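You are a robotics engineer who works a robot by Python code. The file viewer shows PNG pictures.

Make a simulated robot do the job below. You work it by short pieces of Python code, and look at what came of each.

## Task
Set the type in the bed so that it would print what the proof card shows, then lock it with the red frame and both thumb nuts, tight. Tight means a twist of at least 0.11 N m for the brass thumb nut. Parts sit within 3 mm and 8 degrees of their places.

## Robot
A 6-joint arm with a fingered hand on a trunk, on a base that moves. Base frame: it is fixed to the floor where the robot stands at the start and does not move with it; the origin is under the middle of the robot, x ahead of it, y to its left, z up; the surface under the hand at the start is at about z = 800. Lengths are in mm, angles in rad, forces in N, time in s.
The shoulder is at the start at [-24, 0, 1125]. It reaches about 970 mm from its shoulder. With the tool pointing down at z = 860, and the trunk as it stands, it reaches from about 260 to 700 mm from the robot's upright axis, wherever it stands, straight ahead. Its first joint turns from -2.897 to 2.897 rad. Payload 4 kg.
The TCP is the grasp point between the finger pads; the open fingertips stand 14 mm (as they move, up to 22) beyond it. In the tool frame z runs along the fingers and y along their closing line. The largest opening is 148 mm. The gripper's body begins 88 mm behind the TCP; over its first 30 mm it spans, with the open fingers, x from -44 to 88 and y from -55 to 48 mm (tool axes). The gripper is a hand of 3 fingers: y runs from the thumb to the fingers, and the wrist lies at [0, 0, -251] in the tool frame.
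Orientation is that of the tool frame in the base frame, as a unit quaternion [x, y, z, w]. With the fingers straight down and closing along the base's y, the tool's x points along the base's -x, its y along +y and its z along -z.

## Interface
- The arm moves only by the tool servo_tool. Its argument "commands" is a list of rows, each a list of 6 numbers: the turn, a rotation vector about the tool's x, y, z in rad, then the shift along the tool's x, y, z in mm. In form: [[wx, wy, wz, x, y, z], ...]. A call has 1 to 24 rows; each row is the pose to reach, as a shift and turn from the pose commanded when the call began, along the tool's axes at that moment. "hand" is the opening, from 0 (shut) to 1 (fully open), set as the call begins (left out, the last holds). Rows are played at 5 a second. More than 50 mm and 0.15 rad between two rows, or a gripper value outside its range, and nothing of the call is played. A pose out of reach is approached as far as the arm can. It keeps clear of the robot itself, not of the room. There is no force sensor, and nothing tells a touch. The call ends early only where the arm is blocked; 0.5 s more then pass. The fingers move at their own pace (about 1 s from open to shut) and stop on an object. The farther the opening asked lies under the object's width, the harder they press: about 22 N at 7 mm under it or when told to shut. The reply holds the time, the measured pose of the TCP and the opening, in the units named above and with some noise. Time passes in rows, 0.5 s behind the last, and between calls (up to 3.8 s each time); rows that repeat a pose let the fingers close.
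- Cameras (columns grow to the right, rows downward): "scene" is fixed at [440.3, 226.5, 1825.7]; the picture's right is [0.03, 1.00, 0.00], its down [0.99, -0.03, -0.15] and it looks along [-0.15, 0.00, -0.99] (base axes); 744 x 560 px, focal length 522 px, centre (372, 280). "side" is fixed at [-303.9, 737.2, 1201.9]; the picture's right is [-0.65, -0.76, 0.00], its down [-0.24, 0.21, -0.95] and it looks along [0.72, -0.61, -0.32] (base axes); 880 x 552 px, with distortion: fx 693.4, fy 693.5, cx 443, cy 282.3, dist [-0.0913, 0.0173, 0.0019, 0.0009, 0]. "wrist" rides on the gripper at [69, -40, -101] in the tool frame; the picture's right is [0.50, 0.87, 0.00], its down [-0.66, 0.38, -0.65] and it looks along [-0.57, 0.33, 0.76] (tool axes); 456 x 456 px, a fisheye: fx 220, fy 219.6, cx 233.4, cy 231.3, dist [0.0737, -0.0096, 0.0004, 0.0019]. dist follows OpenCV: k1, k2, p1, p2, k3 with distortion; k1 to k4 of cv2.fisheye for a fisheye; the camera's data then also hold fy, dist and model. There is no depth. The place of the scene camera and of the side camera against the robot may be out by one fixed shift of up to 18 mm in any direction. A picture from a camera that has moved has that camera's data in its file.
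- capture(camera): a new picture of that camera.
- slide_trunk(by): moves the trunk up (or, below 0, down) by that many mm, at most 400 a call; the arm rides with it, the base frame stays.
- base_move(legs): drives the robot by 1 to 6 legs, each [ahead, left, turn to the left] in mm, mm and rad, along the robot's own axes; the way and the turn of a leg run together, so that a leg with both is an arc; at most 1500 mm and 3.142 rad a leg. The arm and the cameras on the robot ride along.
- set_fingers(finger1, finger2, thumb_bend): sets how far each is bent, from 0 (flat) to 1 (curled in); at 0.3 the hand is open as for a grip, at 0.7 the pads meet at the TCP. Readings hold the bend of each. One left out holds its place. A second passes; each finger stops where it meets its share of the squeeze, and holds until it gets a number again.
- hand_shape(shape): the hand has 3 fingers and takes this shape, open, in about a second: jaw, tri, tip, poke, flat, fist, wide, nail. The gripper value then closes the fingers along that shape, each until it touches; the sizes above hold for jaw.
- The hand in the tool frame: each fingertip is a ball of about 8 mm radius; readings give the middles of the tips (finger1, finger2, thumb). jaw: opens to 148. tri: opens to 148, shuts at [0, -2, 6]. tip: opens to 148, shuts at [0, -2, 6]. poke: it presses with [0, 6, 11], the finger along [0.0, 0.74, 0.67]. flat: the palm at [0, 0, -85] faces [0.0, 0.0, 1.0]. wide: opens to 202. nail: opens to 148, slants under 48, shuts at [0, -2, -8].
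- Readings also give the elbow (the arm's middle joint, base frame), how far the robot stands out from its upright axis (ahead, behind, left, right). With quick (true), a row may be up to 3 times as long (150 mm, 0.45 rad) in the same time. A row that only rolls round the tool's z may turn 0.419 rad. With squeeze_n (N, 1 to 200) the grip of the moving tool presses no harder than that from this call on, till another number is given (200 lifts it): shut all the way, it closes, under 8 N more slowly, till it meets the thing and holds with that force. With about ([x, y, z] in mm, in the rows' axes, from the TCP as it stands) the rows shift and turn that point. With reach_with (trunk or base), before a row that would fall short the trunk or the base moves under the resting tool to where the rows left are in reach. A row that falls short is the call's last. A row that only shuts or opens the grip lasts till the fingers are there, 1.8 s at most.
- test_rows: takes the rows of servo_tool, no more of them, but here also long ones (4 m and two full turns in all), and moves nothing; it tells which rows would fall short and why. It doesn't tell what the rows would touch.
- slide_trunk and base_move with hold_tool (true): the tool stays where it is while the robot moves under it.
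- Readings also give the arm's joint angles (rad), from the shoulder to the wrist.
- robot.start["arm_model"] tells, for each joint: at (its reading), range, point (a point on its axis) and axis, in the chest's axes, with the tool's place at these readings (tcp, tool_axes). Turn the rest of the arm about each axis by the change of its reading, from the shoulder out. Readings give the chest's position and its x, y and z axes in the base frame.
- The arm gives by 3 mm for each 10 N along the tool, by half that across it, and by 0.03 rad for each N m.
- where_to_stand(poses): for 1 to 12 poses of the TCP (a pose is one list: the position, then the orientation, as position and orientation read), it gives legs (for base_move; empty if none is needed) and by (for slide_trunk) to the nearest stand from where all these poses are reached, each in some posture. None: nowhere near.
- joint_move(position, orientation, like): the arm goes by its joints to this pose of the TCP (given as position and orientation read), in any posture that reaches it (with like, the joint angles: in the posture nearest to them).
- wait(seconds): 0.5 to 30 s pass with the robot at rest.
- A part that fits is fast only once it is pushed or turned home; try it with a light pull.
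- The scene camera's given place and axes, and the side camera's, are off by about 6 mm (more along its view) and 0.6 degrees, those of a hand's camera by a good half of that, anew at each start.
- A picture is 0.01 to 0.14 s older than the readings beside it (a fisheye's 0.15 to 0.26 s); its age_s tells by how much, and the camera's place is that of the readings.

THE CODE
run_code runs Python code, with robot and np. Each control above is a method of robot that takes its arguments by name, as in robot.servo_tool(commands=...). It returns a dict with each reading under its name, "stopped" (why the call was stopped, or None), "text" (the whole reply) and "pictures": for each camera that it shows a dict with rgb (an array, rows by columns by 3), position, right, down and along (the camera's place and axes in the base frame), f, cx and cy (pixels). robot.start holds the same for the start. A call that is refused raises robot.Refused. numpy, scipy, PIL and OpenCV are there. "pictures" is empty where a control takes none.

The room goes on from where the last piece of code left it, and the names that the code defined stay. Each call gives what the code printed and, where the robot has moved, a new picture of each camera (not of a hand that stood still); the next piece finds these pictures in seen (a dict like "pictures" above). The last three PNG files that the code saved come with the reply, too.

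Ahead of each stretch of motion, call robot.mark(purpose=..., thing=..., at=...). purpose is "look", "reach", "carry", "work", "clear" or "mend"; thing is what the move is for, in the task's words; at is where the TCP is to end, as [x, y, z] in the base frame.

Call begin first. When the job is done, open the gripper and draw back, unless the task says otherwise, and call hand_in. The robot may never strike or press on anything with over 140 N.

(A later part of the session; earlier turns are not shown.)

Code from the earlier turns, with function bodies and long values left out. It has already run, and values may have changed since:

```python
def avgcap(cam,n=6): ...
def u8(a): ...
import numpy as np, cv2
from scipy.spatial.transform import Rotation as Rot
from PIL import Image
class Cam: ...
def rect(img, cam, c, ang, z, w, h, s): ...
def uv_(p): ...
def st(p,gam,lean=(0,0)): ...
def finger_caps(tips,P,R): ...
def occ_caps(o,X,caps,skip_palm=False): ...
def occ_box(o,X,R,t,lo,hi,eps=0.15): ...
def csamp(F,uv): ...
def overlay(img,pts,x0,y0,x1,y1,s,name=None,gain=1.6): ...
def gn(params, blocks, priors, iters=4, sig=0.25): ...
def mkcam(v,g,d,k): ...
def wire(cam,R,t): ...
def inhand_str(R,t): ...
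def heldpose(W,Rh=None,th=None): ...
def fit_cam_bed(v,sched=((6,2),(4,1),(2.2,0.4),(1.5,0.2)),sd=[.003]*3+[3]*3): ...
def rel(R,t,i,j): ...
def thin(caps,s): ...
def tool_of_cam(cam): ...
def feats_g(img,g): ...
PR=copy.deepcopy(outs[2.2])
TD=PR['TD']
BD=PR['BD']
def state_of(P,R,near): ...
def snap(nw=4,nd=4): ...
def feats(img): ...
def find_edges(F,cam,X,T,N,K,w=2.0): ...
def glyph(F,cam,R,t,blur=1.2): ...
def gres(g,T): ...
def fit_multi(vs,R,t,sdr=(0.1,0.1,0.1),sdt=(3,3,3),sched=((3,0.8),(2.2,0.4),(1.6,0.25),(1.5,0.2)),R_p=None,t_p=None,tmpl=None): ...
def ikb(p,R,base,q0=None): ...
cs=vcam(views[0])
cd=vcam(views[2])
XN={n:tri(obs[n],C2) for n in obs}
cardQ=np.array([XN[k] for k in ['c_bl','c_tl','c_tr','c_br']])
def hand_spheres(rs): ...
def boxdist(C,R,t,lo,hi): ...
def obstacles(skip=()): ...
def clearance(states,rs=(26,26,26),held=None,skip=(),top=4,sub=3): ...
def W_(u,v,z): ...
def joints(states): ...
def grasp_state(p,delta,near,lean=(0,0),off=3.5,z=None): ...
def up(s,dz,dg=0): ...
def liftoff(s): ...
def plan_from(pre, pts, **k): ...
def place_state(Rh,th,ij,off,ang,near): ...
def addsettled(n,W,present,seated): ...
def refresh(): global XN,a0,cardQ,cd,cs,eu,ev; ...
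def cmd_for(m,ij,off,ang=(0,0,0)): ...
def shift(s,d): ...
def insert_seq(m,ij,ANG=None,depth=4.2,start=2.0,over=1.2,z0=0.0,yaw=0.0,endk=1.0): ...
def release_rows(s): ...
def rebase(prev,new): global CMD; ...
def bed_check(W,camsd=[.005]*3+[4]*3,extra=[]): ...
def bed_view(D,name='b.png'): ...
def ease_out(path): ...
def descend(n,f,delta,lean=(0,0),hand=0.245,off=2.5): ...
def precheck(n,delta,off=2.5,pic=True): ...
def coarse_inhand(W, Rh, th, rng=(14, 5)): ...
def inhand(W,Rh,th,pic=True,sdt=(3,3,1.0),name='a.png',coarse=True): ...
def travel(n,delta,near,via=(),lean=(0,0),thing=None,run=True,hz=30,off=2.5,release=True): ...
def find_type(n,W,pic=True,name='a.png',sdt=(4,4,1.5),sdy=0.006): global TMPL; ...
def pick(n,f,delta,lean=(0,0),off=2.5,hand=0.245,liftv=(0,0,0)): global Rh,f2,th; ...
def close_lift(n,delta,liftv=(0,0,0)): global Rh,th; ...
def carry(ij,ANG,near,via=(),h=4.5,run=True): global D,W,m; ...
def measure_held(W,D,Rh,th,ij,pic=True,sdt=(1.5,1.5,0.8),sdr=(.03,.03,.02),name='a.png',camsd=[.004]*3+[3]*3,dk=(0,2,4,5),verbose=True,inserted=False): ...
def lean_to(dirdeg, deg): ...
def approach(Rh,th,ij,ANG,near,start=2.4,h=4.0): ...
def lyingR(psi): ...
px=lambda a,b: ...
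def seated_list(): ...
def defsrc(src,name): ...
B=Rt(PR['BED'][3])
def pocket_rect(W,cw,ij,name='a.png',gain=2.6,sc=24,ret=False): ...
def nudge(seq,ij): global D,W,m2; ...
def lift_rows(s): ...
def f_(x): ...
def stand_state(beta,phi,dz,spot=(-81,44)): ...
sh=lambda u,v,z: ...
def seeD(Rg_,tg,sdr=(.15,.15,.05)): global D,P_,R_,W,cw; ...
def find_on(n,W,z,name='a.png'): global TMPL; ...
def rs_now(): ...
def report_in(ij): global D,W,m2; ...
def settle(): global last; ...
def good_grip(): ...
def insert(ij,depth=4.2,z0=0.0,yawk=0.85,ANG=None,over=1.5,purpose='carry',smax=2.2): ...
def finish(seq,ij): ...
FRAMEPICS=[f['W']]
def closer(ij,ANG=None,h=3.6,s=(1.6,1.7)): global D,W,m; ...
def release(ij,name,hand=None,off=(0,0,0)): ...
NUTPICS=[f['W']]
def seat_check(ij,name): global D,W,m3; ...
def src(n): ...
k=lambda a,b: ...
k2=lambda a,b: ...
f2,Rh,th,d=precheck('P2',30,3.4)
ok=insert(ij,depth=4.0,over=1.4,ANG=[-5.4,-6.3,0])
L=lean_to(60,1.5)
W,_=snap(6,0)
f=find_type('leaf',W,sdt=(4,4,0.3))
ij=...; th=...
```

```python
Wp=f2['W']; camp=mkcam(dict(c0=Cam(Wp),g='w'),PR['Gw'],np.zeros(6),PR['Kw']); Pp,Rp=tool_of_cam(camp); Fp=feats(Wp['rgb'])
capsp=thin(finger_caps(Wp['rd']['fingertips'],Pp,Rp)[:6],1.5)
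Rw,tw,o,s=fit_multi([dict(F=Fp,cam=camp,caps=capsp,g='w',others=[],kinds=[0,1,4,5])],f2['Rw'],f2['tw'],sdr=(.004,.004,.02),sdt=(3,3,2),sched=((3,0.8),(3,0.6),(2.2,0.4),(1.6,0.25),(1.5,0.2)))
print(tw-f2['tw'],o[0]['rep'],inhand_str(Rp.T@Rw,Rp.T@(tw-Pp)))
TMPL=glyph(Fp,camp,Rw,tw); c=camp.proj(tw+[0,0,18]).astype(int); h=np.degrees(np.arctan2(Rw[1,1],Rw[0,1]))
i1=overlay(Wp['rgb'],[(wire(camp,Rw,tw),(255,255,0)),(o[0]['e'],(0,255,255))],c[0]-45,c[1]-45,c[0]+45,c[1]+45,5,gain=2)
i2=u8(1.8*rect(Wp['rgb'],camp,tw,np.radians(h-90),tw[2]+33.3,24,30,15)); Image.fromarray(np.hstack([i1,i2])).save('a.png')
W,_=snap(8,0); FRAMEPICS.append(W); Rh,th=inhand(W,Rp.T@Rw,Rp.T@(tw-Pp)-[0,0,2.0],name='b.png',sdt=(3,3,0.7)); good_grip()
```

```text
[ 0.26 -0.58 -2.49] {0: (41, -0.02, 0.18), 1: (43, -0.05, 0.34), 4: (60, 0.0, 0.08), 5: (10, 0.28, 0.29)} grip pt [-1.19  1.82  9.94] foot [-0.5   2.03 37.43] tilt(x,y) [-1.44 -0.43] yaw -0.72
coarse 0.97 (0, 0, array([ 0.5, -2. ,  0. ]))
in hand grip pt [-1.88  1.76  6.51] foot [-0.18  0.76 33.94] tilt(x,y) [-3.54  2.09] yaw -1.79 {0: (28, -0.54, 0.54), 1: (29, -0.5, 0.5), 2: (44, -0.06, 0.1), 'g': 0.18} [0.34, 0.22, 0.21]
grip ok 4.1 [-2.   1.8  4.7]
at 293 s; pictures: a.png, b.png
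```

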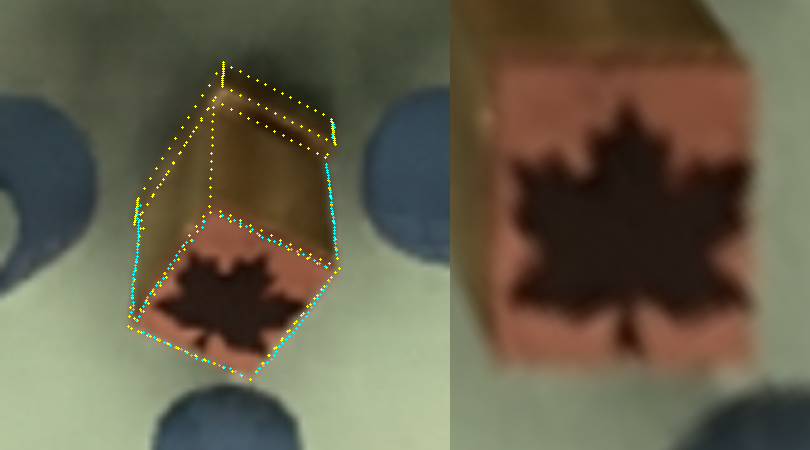

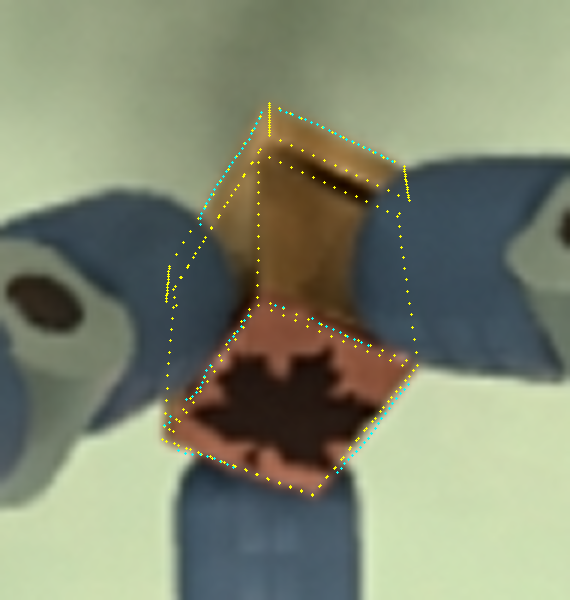

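```python
th=th-[0,0,1.0]; ij=(0,5); ANG=[-2.8,-5.5,0]
carry(ij,ANG,44,via=[st(W_(-220,355,897),75)],h=4.4)
```

```text
14 [('(0, 4)', (1.9, 13.0, 0)), ('(1, 5)', (7.2, 13.0, 20)), ('(1, 4)', (8.6, 13.0, 20)), ('(0, 3)', (22.1, 13.0, 2))] j4 2.19..2.34 j5 -0.35..-0.14 j6 0.39..0.51 j7 1.20..1.63 err 0.0 | inserted [('(0, 4)', (1.5, 0.0, 19)), ('(1, 5)', (3.1, 0.0, 22)), ('(1, 4)', (4.4, 0.0, 22))] open [('(1, 5)', (1.1, 0.0, 21)), ('(1, 4)', (2.1, 0.0, 21))]
t 296.8 cmd [341.31 117.13 857.67  42.1   -8.8    4.41] meas-cmd [ 0.39 -2.43  1.73  0.   -0.03 -0.5 ] gap 22.8 tips [[15.2, 7.6, 5.0], [-17.2, 8.6, 5.1], [0.1, -15.0, 3.6]] q [0.056, 0.454, 0.0, 2.197, -0.358, 0.445, 1.635] chest [-65.6, 176.8, 1128.6]
bedfit n 104 mad 0.07 sd [0.52 0.52 0.35] vis-cmd [-0.1   0.04  1.25] | rel [ 1.13 -1.72  6.49] ang [-4.39 -6.36 -0.12] sd [0.1  0.13 0.11]
    grip pt [-0.47  1.4   4.55] foot [ 0.29  0.72 32.03] tilt(x,y) [-1.6   1.42] yaw -1.97 [{0: (33, 0.06, 0.14), 2: (1, -0.74, 0.74), 6: (2, -0.14, 0.2), 7: (37, 0.02, 0.06), 'g': 0.17}, {4: (3, -0.25, 0.25), 5: (3, -0.01, 0.03), 7: (16, 0.04, 0.08)}]
at 297 s; pictures: scene, wrist, side, a.png
```

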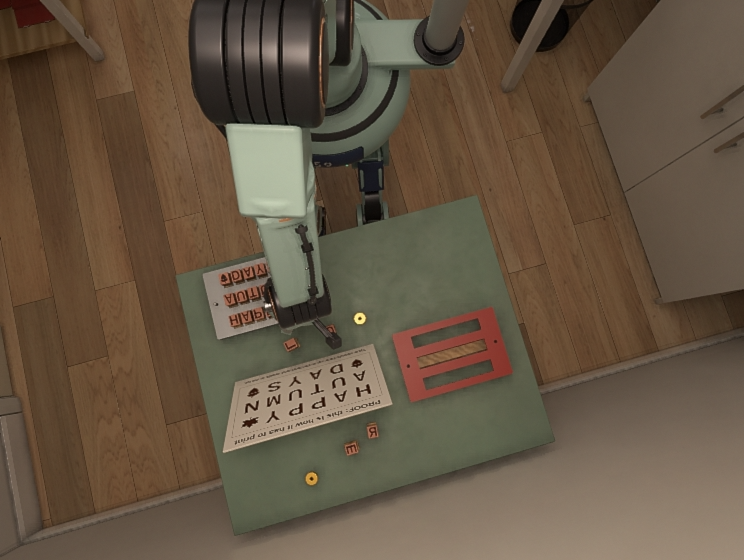

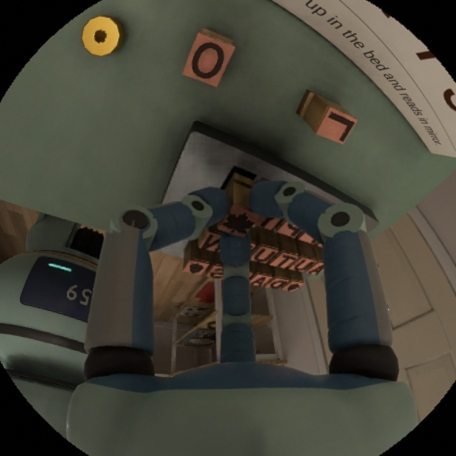

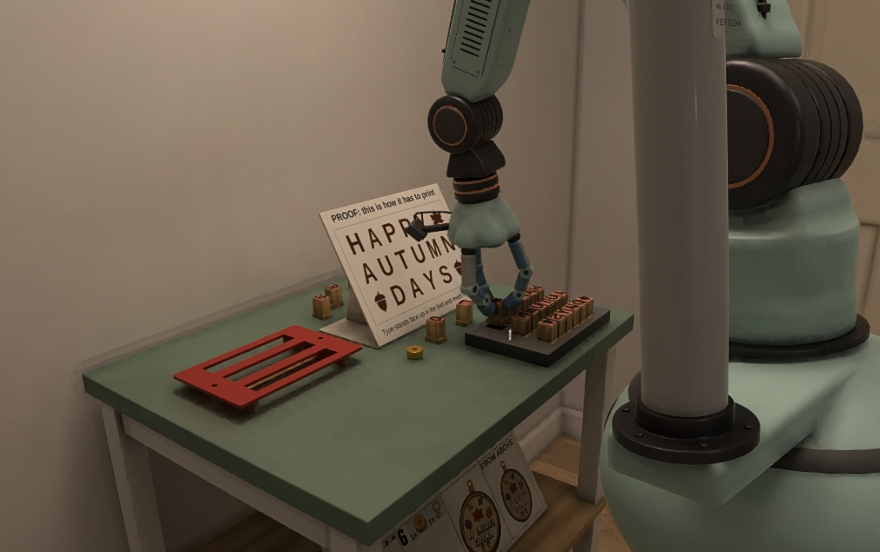

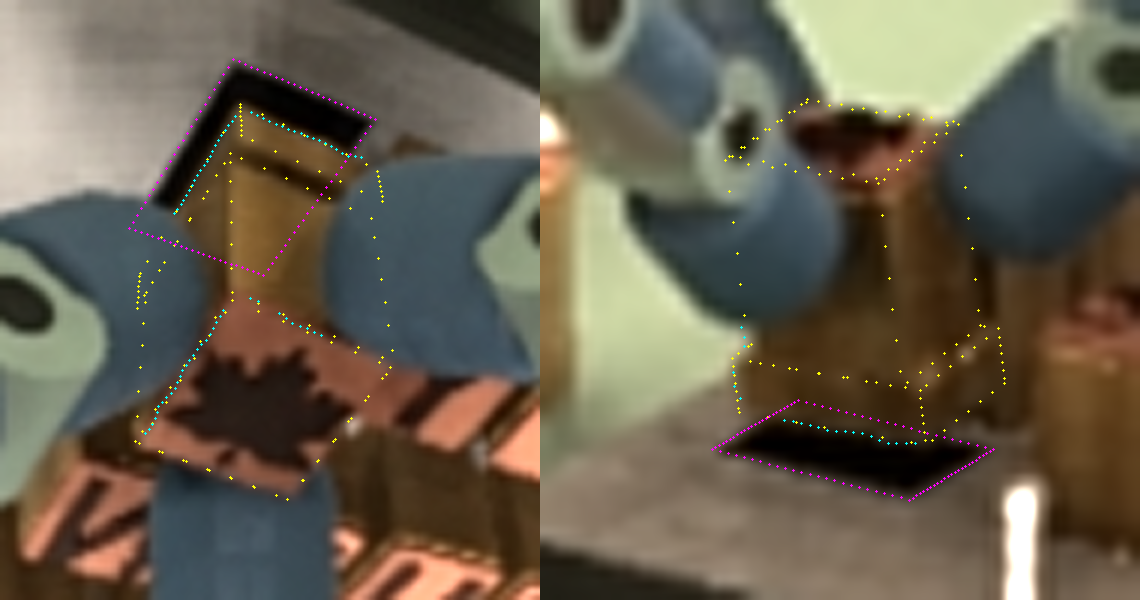

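```python
NUTPICS.append(W)
ok=insert(ij,depth=4.0,over=1.5)
if ok: release(ij,'leaf',off=(0.6,-0.2,1.0))
```

```text
j4 2.18..2.19 j5 -0.37..-0.36 j6 0.43..0.44 j7 1.64..1.65 err 0.0
t 299.2 cmd [342.8  118.82 847.18  42.2   -8.81   4.4 ] meas-cmd [-0.6  -2.12  1.12 -0.1  -0.04 -0.38] gap 22.6 tips [[15.4, 8.1, 5.2], [-17.2, 8.6, 5.1], [-0.5, -14.0, 4.2]] q [0.049, 0.483, 0.0, 2.19, -0.375, 0.426, 1.662] chest [-65.7, 176.7, 1128.6]
bedfit n 66 mad 0.08 sd [0.49 0.77 0.75] vis-cmd [-0.28  0.98  0.96] | rel [-0.2   0.   -4.37] ang [-3.9  -6.91 -0.64] sd [0.53 0.52 0.49]
    grip pt [-0.84  2.03  4.78] foot [ 0.21  1.55 32.26] tilt(x,y) [-2.19  1.01] yaw -1.41 [{0: (31, -0.06, 0.19), 'g': 0.21}, {4: (3, 0.2, 0.2)}]
depth 4.4 rigid-hand estimate [-1.1  0.1 -4.3] arm pushed up by -0.3 slip [-0.1  0.8  0.2]
t 300.6 cmd [342.76 118.19 848.18  42.2   -8.81   4.4 ] meas-cmd [-0.56 -1.09  1.62 -0.1  -0.03 -0.49] gap 33.2 tips [[21.5, 12.9, 6.3], [-20.4, 11.5, 6.3], [0.1, -24.4, 5.2]] q [0.051, 0.48, 0.0, 2.19, -0.372, 0.428, 1.656] chest [-65.6, 176.8, 1128.6]
bed n 57 0.08 vis-FK [-0.72  0.28  0.01] [-0.04 -0.06 -0.04] vis-cmd [-0.07  0.72  1.39 -0.28 -0.19 -0.41]
bedfit n 45 mad 0.07 sd [0.52 0.81 0.85] vis-cmd [-0.15  0.67  1.19] | rel [ 0.59  1.74 -7.58] ang [ 1.71 -1.31  1.19] sd [0.69 1.01 0.83]
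    grip pt [-1.13  3.99  9.33] foot [ 2.49  0.78 36.4 ] tilt(x,y) [-7.55  6.69] yaw -2.72 [{0: (36, -0.39, 0.39), 'g': 0.2}, {}]
seated [ 0.59  1.74 -7.58] finger gap across [25.9, 25.4, 27.0]
at 301 s; pictures: scene, wrist, side, b.png, c.png
```

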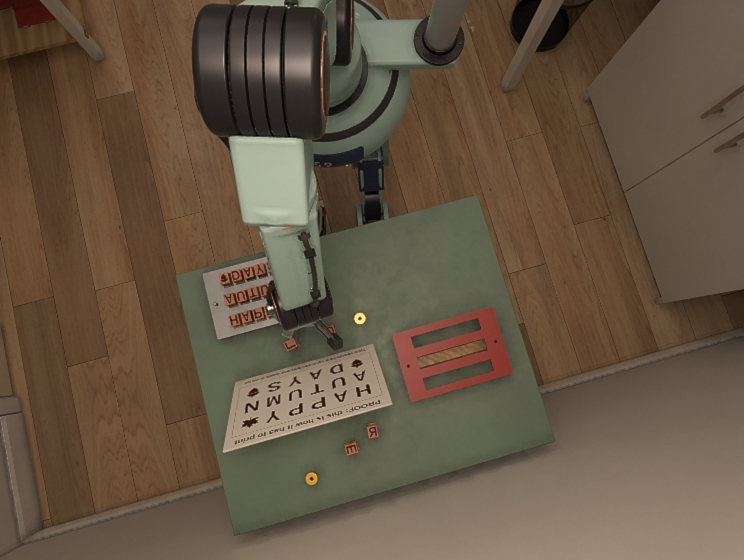

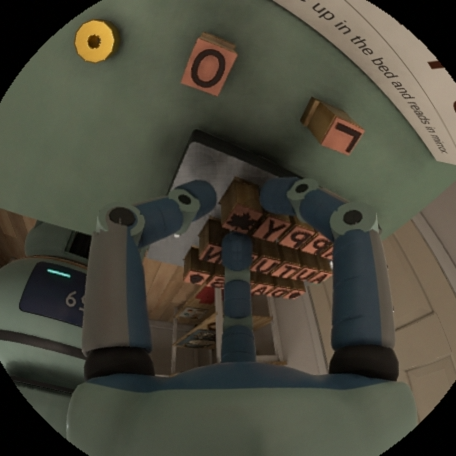

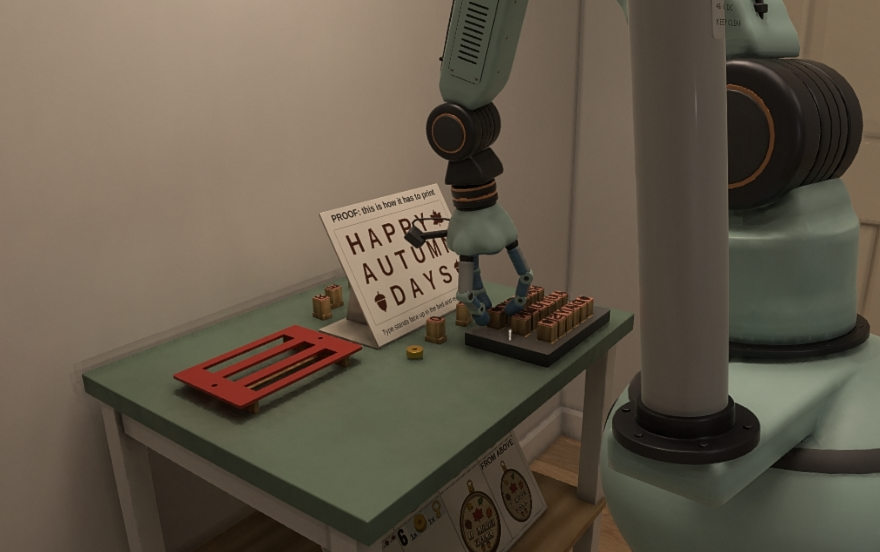

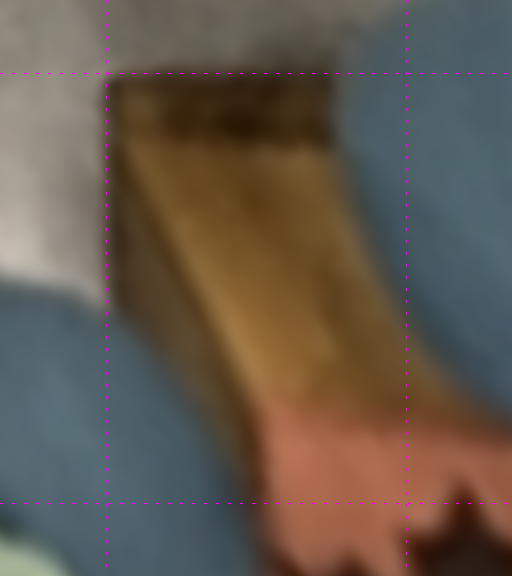

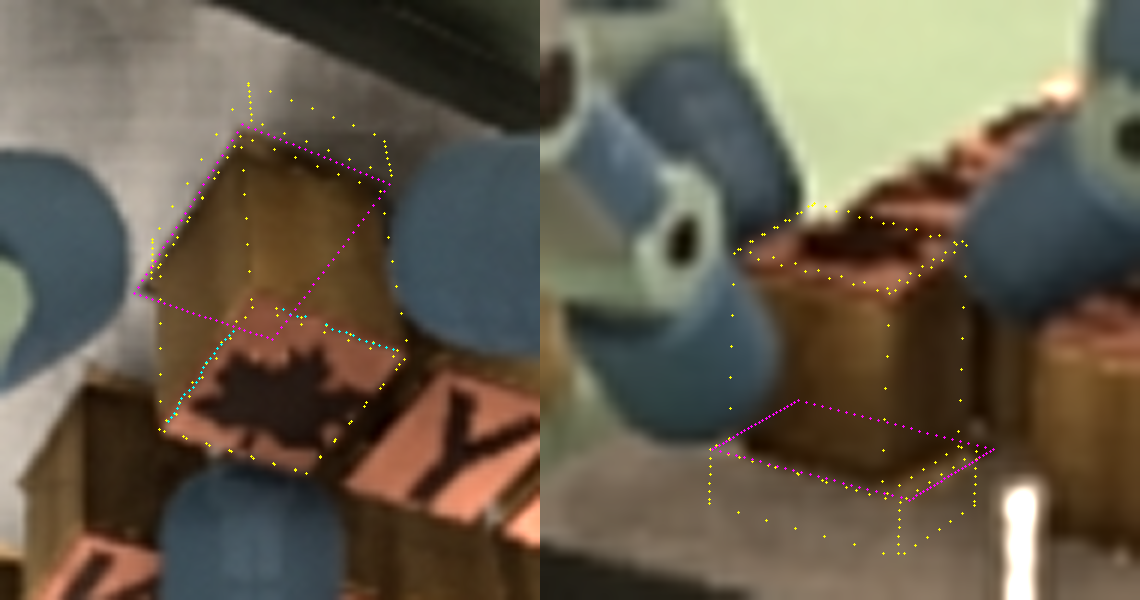

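```python
NUTPICS.append(W)
D=avgcap('side',16); S=avgcap('scene',16); DF0=D; SF0=S
print('BD',BD,'TD',TD,'BED',PR['BED']); print({k:np.round(v,1) for k,v in XN.items()})
overlay(D['rgb'],[],165,310,385,425,6,'a.png',gain=1.8)
overlay(S['rgb'],[],370,295,530,415,7,'b.png',gain=1.6)
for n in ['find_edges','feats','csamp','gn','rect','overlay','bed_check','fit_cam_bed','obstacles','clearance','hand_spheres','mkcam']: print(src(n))
```

```text
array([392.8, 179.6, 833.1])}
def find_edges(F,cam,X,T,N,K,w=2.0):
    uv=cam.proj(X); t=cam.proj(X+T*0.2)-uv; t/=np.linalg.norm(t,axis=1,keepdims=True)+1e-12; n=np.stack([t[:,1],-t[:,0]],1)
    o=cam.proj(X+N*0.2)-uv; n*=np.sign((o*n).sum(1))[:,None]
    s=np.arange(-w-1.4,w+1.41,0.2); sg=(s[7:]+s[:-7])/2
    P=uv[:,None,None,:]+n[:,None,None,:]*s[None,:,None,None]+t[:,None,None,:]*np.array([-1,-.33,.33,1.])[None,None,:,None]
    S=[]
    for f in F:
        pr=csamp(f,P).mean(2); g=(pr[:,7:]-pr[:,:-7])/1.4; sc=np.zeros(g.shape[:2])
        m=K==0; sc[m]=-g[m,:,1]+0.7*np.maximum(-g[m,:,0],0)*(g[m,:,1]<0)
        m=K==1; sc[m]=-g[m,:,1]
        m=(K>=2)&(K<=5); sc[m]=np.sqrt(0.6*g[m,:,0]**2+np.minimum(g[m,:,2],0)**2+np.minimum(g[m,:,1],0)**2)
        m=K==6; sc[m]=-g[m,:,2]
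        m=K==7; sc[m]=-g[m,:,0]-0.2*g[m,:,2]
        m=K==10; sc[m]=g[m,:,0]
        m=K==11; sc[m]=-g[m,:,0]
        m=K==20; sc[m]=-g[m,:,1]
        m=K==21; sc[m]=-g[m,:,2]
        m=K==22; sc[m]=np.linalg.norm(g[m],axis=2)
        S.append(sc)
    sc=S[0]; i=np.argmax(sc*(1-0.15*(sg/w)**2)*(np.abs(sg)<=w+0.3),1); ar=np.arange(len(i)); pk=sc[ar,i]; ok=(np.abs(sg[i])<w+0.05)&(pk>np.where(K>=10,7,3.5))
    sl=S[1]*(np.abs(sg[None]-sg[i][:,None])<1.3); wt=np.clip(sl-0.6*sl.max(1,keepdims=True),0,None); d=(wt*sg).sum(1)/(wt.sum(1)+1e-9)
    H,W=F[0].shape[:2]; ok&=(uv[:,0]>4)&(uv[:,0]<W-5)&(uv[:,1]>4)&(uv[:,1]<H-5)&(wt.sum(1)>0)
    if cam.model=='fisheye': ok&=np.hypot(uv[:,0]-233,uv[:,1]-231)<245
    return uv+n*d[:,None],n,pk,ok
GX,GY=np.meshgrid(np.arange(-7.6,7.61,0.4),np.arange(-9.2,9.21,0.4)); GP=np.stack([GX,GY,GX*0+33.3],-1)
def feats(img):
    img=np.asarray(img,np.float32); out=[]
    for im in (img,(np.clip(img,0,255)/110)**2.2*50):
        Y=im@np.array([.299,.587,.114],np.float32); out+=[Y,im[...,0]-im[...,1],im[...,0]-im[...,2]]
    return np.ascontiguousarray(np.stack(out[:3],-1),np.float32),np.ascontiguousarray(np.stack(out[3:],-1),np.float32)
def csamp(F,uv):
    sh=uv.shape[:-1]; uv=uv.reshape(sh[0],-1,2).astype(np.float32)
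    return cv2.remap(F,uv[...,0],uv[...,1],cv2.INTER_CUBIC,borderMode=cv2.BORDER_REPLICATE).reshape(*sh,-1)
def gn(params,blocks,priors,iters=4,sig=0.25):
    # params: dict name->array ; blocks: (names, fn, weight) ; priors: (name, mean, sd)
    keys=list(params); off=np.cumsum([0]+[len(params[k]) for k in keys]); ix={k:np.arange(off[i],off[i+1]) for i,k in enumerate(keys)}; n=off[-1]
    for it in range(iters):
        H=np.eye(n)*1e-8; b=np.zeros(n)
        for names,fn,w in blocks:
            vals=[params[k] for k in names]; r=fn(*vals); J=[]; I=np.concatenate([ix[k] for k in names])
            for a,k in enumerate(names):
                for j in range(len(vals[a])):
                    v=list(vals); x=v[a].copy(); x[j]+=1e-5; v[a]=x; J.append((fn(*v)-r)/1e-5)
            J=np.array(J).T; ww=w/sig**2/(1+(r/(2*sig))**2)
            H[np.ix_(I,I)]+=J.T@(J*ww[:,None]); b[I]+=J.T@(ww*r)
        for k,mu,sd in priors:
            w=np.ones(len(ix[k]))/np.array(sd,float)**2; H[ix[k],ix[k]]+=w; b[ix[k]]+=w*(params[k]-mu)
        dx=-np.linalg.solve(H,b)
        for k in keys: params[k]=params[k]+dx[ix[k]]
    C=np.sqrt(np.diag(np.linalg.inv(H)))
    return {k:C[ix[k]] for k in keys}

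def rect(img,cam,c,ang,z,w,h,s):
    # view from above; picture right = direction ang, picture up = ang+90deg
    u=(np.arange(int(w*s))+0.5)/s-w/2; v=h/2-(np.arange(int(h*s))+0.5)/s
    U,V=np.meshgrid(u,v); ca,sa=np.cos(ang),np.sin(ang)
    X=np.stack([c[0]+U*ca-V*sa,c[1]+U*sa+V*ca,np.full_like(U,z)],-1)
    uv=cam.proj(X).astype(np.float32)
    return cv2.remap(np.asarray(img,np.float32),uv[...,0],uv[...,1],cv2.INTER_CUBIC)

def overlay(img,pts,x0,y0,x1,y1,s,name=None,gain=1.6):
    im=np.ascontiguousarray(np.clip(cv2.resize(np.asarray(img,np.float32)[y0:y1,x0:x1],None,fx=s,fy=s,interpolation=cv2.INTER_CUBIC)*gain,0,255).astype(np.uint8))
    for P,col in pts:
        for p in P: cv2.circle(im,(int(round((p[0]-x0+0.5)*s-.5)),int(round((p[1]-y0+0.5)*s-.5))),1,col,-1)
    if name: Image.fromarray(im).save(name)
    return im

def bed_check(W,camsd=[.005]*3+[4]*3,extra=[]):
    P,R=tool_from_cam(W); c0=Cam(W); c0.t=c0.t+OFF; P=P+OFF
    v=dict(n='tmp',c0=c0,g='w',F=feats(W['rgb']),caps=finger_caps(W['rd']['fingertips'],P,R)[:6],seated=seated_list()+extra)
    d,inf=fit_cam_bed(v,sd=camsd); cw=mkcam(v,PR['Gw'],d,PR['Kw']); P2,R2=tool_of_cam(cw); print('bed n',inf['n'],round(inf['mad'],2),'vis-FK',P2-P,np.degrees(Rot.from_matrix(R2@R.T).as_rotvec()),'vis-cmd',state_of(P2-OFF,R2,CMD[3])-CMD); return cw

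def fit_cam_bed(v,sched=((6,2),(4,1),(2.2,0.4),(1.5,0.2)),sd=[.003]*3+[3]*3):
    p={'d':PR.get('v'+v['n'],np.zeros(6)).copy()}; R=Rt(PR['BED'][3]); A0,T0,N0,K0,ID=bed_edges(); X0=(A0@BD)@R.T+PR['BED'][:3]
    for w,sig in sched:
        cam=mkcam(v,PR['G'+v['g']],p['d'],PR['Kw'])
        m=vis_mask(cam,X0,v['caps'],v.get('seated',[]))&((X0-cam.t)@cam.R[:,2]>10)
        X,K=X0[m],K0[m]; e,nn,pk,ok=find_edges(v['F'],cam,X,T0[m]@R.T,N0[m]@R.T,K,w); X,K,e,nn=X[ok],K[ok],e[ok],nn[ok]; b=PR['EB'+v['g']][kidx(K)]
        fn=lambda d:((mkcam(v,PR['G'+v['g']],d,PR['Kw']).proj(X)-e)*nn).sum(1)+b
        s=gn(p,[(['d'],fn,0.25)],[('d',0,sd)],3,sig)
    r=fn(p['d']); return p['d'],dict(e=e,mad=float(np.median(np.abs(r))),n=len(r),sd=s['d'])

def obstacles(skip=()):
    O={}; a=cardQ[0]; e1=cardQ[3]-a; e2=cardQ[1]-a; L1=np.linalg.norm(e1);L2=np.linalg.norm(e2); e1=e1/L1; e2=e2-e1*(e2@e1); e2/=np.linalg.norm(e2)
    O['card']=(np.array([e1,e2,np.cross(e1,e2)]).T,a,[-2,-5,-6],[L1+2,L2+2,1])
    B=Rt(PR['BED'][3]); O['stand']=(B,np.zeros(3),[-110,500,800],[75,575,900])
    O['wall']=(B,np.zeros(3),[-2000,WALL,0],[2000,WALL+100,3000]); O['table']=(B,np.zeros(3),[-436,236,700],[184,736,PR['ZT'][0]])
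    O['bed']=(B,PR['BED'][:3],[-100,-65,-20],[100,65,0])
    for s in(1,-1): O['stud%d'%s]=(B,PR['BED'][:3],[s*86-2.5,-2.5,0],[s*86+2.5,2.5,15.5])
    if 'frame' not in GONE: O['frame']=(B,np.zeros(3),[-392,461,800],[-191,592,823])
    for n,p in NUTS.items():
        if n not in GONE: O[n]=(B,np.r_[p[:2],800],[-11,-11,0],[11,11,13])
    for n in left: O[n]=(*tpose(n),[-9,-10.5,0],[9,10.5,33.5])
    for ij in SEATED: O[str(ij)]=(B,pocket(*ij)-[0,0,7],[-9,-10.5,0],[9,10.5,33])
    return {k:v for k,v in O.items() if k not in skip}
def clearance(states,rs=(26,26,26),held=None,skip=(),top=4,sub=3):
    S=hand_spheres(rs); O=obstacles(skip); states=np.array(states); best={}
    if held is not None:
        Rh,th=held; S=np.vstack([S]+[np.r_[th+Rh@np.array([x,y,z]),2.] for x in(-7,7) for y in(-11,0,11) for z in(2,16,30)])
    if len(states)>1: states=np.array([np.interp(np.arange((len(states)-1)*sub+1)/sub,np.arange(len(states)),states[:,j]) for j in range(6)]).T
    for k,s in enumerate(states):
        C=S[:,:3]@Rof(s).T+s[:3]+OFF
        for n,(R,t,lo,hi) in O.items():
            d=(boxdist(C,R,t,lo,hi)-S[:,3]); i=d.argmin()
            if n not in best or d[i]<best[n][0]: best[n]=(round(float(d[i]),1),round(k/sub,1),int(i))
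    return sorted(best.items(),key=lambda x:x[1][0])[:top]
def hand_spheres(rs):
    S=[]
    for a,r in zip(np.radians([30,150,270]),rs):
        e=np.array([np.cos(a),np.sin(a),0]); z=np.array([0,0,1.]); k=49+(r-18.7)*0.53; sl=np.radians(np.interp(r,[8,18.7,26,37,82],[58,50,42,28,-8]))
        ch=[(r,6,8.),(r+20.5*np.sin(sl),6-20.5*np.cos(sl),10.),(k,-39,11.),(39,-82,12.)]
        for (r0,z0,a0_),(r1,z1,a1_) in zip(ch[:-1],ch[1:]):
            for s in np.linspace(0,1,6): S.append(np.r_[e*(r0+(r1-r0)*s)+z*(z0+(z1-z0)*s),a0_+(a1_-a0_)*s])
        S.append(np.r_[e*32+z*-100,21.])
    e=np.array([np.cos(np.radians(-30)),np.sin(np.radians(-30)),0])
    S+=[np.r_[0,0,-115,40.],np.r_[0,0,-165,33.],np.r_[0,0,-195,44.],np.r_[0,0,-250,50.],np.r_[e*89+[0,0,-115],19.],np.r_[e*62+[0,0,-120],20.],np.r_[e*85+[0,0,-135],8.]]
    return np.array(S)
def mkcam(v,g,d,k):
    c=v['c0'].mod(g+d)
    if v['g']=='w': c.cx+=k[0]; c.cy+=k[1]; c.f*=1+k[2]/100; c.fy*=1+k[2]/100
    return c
at 301 s; pictures: a.png, b.png
```

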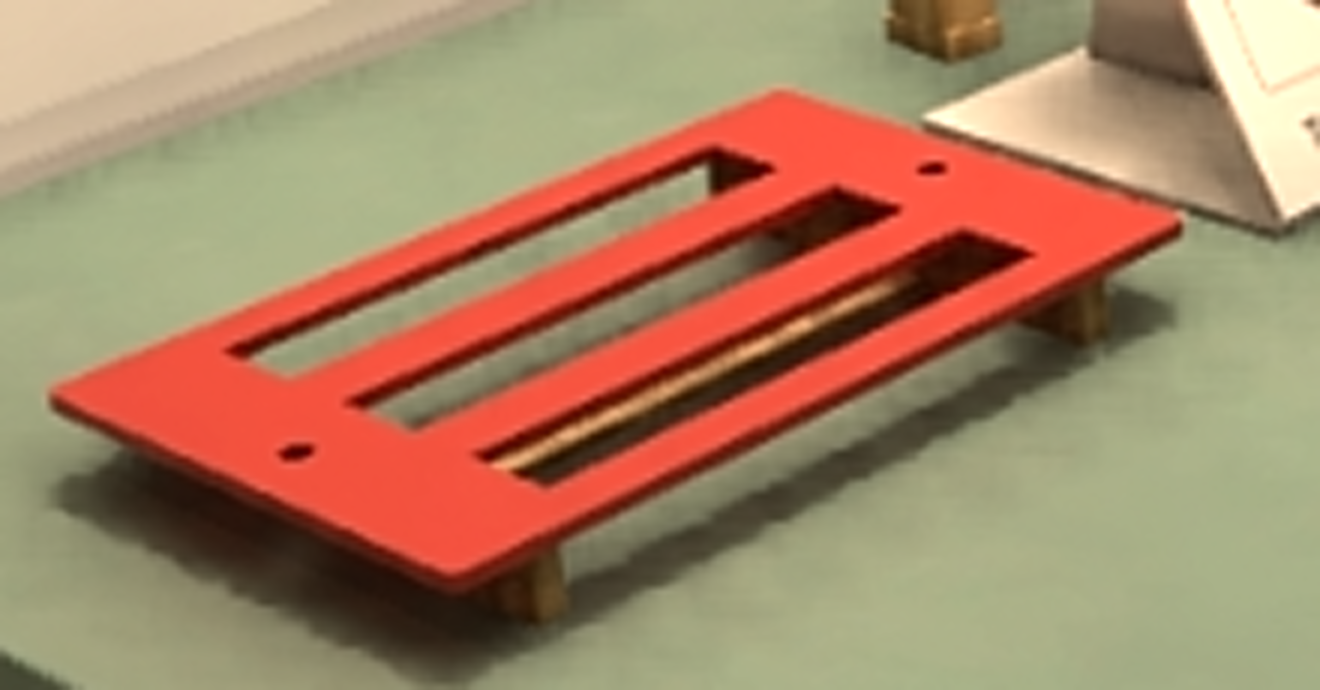

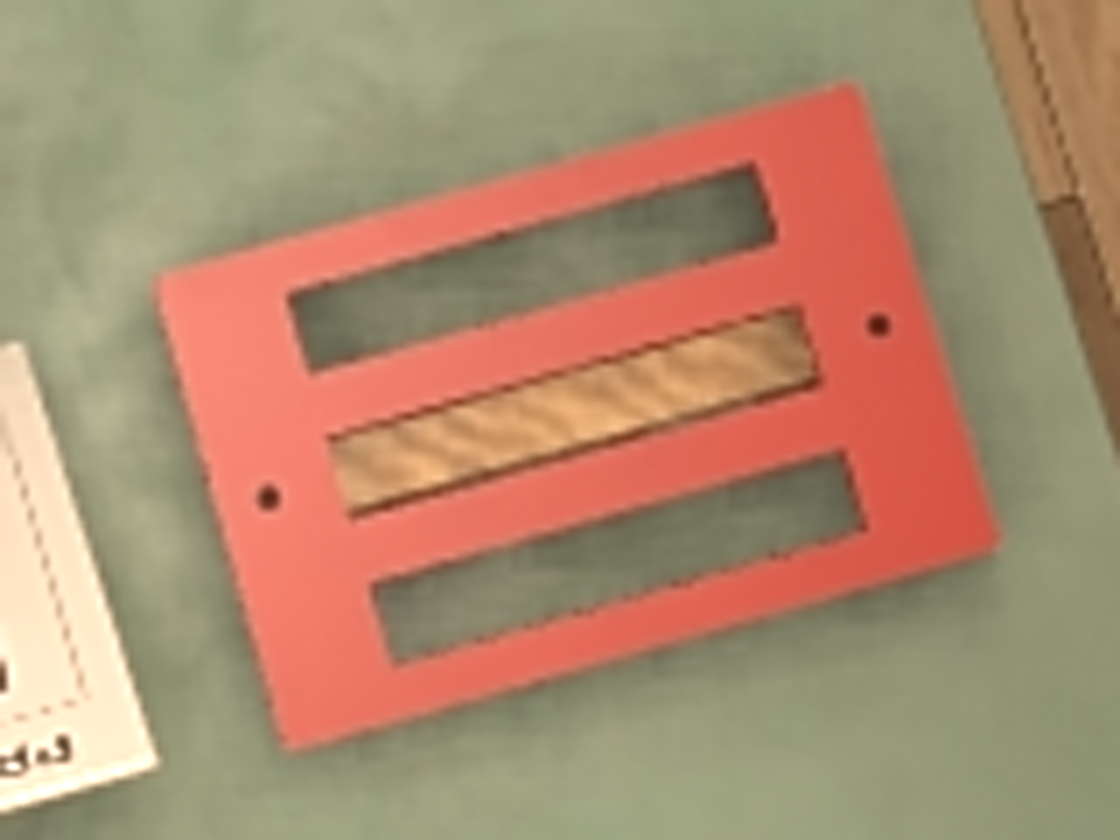

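```python
print('BD',BD,'TD',TD,'BED',PR['BED'],'card',[np.round(uv_(q),1) for q in cardQ])
code='''
FD=np.array([100.,65.,66.3,11.3,40.,3.5,86.,3.25])  # half length, half width, window half length, half width, pitch, thickness, hole place, hole radius
def frame_edges(c,step=2.0,fd=None):
    # points as linear forms of FD ; frame axes: origin at the middle of the underside.  kinds: 30 top edge (wall hidden) 31 top edge (wall seen) 32 bottom edge (wall seen)
    fd=FD if fd is None else fd; A=[];T=[];N=[];K=[];ID=[]
    def E(*kv):
        v=np.zeros(8)
        for k,x in kv: v[k]+=x
        return v
    def put(ax,ay,t,n,i):
        p=np.array([ax@fd,ay@fd,0]); seen=(c-p)@n>0
        for z,k in ([(1,31),(0,32)] if seen else [(1,30)]):
            A.append([ax,ay,E((5,z))]);T.append(t);N.append(n);K.append(k);ID.append(i)
    ex,ey=np.eye(3)[:2]
    for s in(1,-1):
        for k in np.arange(-97,97.1,step): put(E((0,k/100)),E((1,s)),ex,s*ey,0)
        for k in np.arange(-62,62.1,step): put(E((0,s)),E((1,k/65)),ey,s*ex,1)
        for r in(-1,0,1):
            for k in np.arange(-63,63.1,step): put(E((2,k/66.3)),E((4,r),(3,s)),ex,-s*ey,2)
            for k in np.arange(-8,8.1,step*0.5): put(E((2,s)),E((4,r),(3,k/11.3)),ey,-s*ex,3)
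        for a in np.arange(0,6.28,0.3):
            e=np.array([np.cos(a),np.sin(a),0]); A.append([E((6,s),(7,e[0])),E((7,e[1])),E((5,1))]);T.append(np.cross([0,0,1],e));N.append(-e);K.append(31 if (c-[s*86,0,0])@e<0 else 30);ID.append(4)
    return np.array(A),np.array(T),np.array(N),np.array(K),np.array(ID)
def ffeats(img):
    im=(np.clip(np.asarray(img,np.float32),0,255)/110)**2.2*50
    return np.ascontiguousarray(im,np.float32)
def fedges(F,cam,X,T,N,K,w):
    uv=cam.proj(X); t=cam.proj(X+T*0.2)-uv; t/=np.linalg.norm(t,axis=1,keepdims=True)+1e-12; n=np.stack([t[:,1],-t[:,0]],1)
    o=cam.proj(X+N*0.2)-uv; n*=np.sign((o*n).sum(1))[:,None]
    s=np.arange(-w-1.4,w+1.41,0.2); sg=(s[7:]+s[:-7])/2
    P=uv[:,None,None,:]+n[:,None,None,:]*s[None,:,None,None]+t[:,None,None,:]*np.array([-1,-.33,.33,1.])[None,None,:,None]
    pr=csamp(F,P).mean(2); g=(pr[:,7:]-pr[:,:-7])/1.4
    sc=np.where((K==30)[:,None],-(g[...,0]-3.0*g[...,1]),np.where((K==31)[:,None],-g[...,0],g[...,1]+g[...,2]))
    i=np.argmax(sc*(1-0.15*(sg/w)**2)*(np.abs(sg)<=w+0.3),1); ar=np.arange(len(i)); pk=sc[ar,i]; ok=(np.abs(sg[i])<w+0.05)&(pk>5)
    sl=sc*(np.abs(sg[None]-sg[i][:,None])<1.3); wt=np.clip(sl-0.6*sl.max(1,keepdims=True),0,None); d=(wt*sg).sum(1)/(wt.sum(1)+1e-9)
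    H,W=F.shape[:2]; ok&=(uv[:,0]>4)&(uv[:,0]<W-5)&(uv[:,1]>4)&(uv[:,1]<H-5)&(wt.sum(1)>0)
    if cam.model=='fisheye': ok&=np.hypot(uv[:,0]-233,uv[:,1]-231)<240
    return uv+n*d[:,None],n,pk,ok
def fit_frame(vs,R,t,sdr=(.05,.05,.05),sdt=(5,5,5),sdf=None,sched=((5,1.5),(3,0.8),(2,0.4),(1.5,0.25),(1.3,0.2)),kinds=(30,31,32),free=False):
    global FD
    def ps(x): return R@Rot.from_rotvec(x[:3]).as_matrix(),t+R@x[3:]
    p={'x':np.zeros(6),'f':FD.copy()}; pri=[('x',0,list(sdr)+list(sdt)),('f',FD.copy(),1e-3 if sdf is None else sdf)]
    for i,v in enumerate(vs):
        p['c%d'%i]=np.zeros(6); pri.append(('c%d'%i,0,v.get('sd',[1e-6]*3+[1e-4]*3))); v.setdefault('FF',ffeats(v['rgb']))
    for w,sig in sched:
        Q,s=ps(p['x']); bl=[]; out=[]
        for i,v in enumerate(vs):
            cam=v['cam'].mod(p['c%d'%i]); A,T,N,K,ID=frame_edges((cam.t-s)@Q,fd=p['f']); X=(A@p['f'])@Q.T+s
            m=np.isin(K,v.get('kinds',kinds))&((X-cam.t)@cam.R[:,2]>10)
            if 'caps' in v: m&=~occ_caps(cam.t,X,v['caps'])
            for Rs,ts in v.get('others',()): m&=~occ_box(cam.t,X,Rs,ts,[-9.5,-11,0],[9.5,11,33.8],0)
            if 'mask' in v: m&=v['mask'](cam,X,K,ID)
            A,T,N,K,ID,X=A[m],T[m],N[m],K[m],ID[m],X[m]; e,nn,pk,ok=fedges(v['FF'],cam,X,T@Q.T,N@Q.T,K,w*v.get('ws',1)); A,K,ID,e,nn=A[ok],K[ok],ID[ok],e[ok],nn[ok]
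            def fn(x,f_,c,A=A,e=e,nn=nn,v=v):
                Q,s=ps(x); return ((v['cam'].mod(c).proj((A@f_)@Q.T+s)-e)*nn).sum(1)
            bl.append((['x','f','c%d'%i],fn,0.15*v.get('w',1))); out.append(dict(e=e,K=K,ID=ID,fn=fn,X=A@p['f']))
        sd=gn(p,bl,pri,3,sig)
    for i,o in enumerate(out):
        r=o['fn'](p['x'],p['f'],p['c%d'%i]); o['r']=r; o['cam']=vs[i]['cam'].mod(p['c%d'%i]); o['c']=p['c%d'%i]
        o['rep']={int(k*10+j):(int(m.sum()),round(float(np.median(r[m])),2),round(float(np.median(np.abs(r[m]))),2)) for k in(30,31,32) for j in range(5) for m in[(o['K']==k)&(o['ID']==j)] if m.sum()>2}
    Q,s=ps(p['x']); return Q,s,p['f'],out,sd
def fwire(cam,R,t,fd=None,step=2.0):
    A,T,N,K,ID=frame_edges((cam.t-t)@R,step,fd); X=(A@(FD if fd is None else fd))@R.T+t; return cam.proj(X[(X-cam.t)@cam.R[:,2]>10])
'''
open('lib9.py','w').write(code); exec(code)
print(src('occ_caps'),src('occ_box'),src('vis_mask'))
print([type(x) for x in FRAMEPICS])
```

```text
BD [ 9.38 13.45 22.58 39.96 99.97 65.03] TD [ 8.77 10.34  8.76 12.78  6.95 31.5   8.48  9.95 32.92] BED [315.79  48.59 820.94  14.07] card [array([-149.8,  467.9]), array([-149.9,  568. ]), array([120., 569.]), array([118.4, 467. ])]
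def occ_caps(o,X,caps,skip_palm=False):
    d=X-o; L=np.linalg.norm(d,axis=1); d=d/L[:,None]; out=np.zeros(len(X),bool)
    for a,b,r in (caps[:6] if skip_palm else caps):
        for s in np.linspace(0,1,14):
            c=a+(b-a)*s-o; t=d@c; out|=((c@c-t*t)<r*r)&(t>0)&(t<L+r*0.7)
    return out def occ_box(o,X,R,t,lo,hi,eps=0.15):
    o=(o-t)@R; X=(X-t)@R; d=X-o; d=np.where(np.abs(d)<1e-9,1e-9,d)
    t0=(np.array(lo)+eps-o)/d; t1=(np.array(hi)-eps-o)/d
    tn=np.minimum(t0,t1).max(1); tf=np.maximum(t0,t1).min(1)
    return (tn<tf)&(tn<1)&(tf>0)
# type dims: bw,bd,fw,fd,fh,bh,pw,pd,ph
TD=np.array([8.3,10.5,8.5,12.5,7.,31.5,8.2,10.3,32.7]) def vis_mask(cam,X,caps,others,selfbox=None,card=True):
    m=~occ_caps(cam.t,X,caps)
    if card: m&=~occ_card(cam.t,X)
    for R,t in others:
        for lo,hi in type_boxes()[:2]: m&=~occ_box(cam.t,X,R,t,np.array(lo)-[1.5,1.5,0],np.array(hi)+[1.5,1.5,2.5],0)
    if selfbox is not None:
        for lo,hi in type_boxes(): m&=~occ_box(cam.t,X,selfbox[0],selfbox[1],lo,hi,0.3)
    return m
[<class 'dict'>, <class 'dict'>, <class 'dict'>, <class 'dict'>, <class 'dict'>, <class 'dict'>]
at 301 s; pictures: none, as the robot has not moved
```

```python
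def wview(W,sd=[.004]*3+[2]*3):
    cam=mkcam(dict(c0=Cam(W),g='w'),PR['Gw'],np.zeros(6),PR['Kw']); P,R=tool_of_cam(cam)
    return dict(rgb=W['rgb'],cam=cam,caps=finger_caps(W['rd']['fingertips'],P,R),sd=sd,ws=1.5)
vs=[dict(rgb=D['rgb'],cam=cd,sd=[.0005]*3+[.5]*3),dict(rgb=S['rgb'],cam=cs,sd=[.0005]*3+[.5]*3,kinds=(30,31))]
for Wf in FRAMEPICS:
    if 'rd' in Wf: vs.append(wview(Wf))
print(len(vs))
Rf,tf,fd,out,sd=fit_frame(vs,B,W_(-291,526,819),sdr=(.003,.003,.02),sdf=[1,1,1,1,.5,1,1,1],kinds=(30,31,32))
print('frame',tf,uv_(tf),np.degrees(Rot.from_matrix(B.T@Rf).as_rotvec()),'dims',fd,'sd',sd['f'],sd['x'])
for o in out: print(np.round(o['c'][3:],1),o['rep'])
overlay(D['rgb'],[(fwire(out[0]['cam'],Rf,tf,fd),(255,255,0)),(out[0]['e'],(0,255,255))],165,310,385,425,6,'a.png',gain=1.8)
Image.fromarray(np.vstack([np.hstack([overlay(v['rgb'],[(o['e'],(0,255,255))],0,0,456,456,1,gain=1.6) for v,o in list(zip(vs,out))[k:k+3]]) for k in (2,5) if len(vs)>=k+3])).save('b.png')
```

```text
8
frame [440.62 407.37 818.  ] [-288.04  526.43] [0.12 0.04 0.01] dims [99.85 64.72 66.84 11.67 39.96  4.13 85.82  3.48] sd [0.09 0.06 0.07 0.02 0.04 0.04 0.1  0.05] [0.   0.   0.   0.45 0.49 0.59]
[-0.1  0.2  0.1] {300: (98, -0.09, 0.09), 301: (43, 0.1, 0.14), 302: (192, 0.24, 0.24), 303: (51, 0.17, 0.22), 304: (21, -0.03, 0.07), 310: (98, 0.08, 0.08), 311: (63, 0.05, 0.07), 312: (192, 0.01, 0.06), 313: (51, 0.18, 0.18), 314: (21, 0.11, 0.14), 320: (73, 0.07, 0.08), 321: (13, -0.06, 0.06), 322: (171, -0.02, 0.06), 323: (19, 0.25, 0.85)}
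[-0.   0.2 -0.1] {300: (196, 0.04, 0.07), 301: (63, 0.01, 0.04), 302: (128, 0.22, 0.81), 303: (51, 0.51, 0.51), 304: (20, 0.54, 0.54), 311: (63, 0.05, 0.07), 312: (256, 0.02, 0.05), 313: (51, 0.14, 0.14), 314: (22, -0.33, 0.33)}
[-0.2  0.   2.1] {300: (98, -0.12, 0.15), 301: (49, -0.05, 0.05), 302: (62, -0.14, 0.15), 304: (10, 0.43, 0.43), 312: (128, -0.16, 0.17), 313: (45, -0.09, 0.09), 314: (11, 0.05, 0.1), 322: (18, -1.79, 1.79), 323: (3, -0.6, 0.6)}
[ 0.6  1.1 -3.6] {300: (85, 0.1, 0.16), 301: (30, -0.12, 0.12), 302: (67, 0.03, 0.14), 304: (5, 0.29, 0.29), 312: (38, -0.03, 0.06), 313: (22, -0.15, 0.15)}
[-0.3 -0.8  0.7] {301: (50, -0.04, 0.05), 302: (136, 0.01, 0.24), 304: (11, 0.04, 0.13), 310: (89, 0.03, 0.06), 312: (102, -0.01, 0.06), 313: (56, -0.12, 0.12), 314: (10, -0.02, 0.07), 320: (31, -0.16, 0.18)}
[ 0.8 -0.9  0.6] {301: (15, 0.03, 0.04), 302: (32, -0.08, 0.1), 310: (59, -0.04, 0.06), 313: (14, 0.02, 0.03), 320: (6, -0.05, 0.05)}
[-1.8  1.  -1.2] {300: (57, -0.16, 0.16), 302: (61, 0.25, 0.25), 303: (51, 0.12, 0.17), 304: (10, -0.16, 0.16), 310: (19, 0.12, 0.12), 311: (43, 0.08, 0.09), 312: (96, 0.01, 0.04), 314: (11, 0.06, 0.08), 320: (10, -0.16, 0.16), 322: (83, -0.01, 0.03)}
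[-1.4  0.6 -1.1] {300: (65, -0.18, 0.18), 302: (67, 0.3, 0.3), 303: (51, 0.08, 0.11), 304: (10, -0.24, 0.24), 310: (16, 0.07, 0.07), 311: (50, 0.05, 0.06), 312: (103, -0.01, 0.03), 314: (11, 0.02, 0.12), 320: (4, -0.14, 0.14), 322: (88, 0.0, 0.05)}
at 301 s; pictures: a.png, b.png
```

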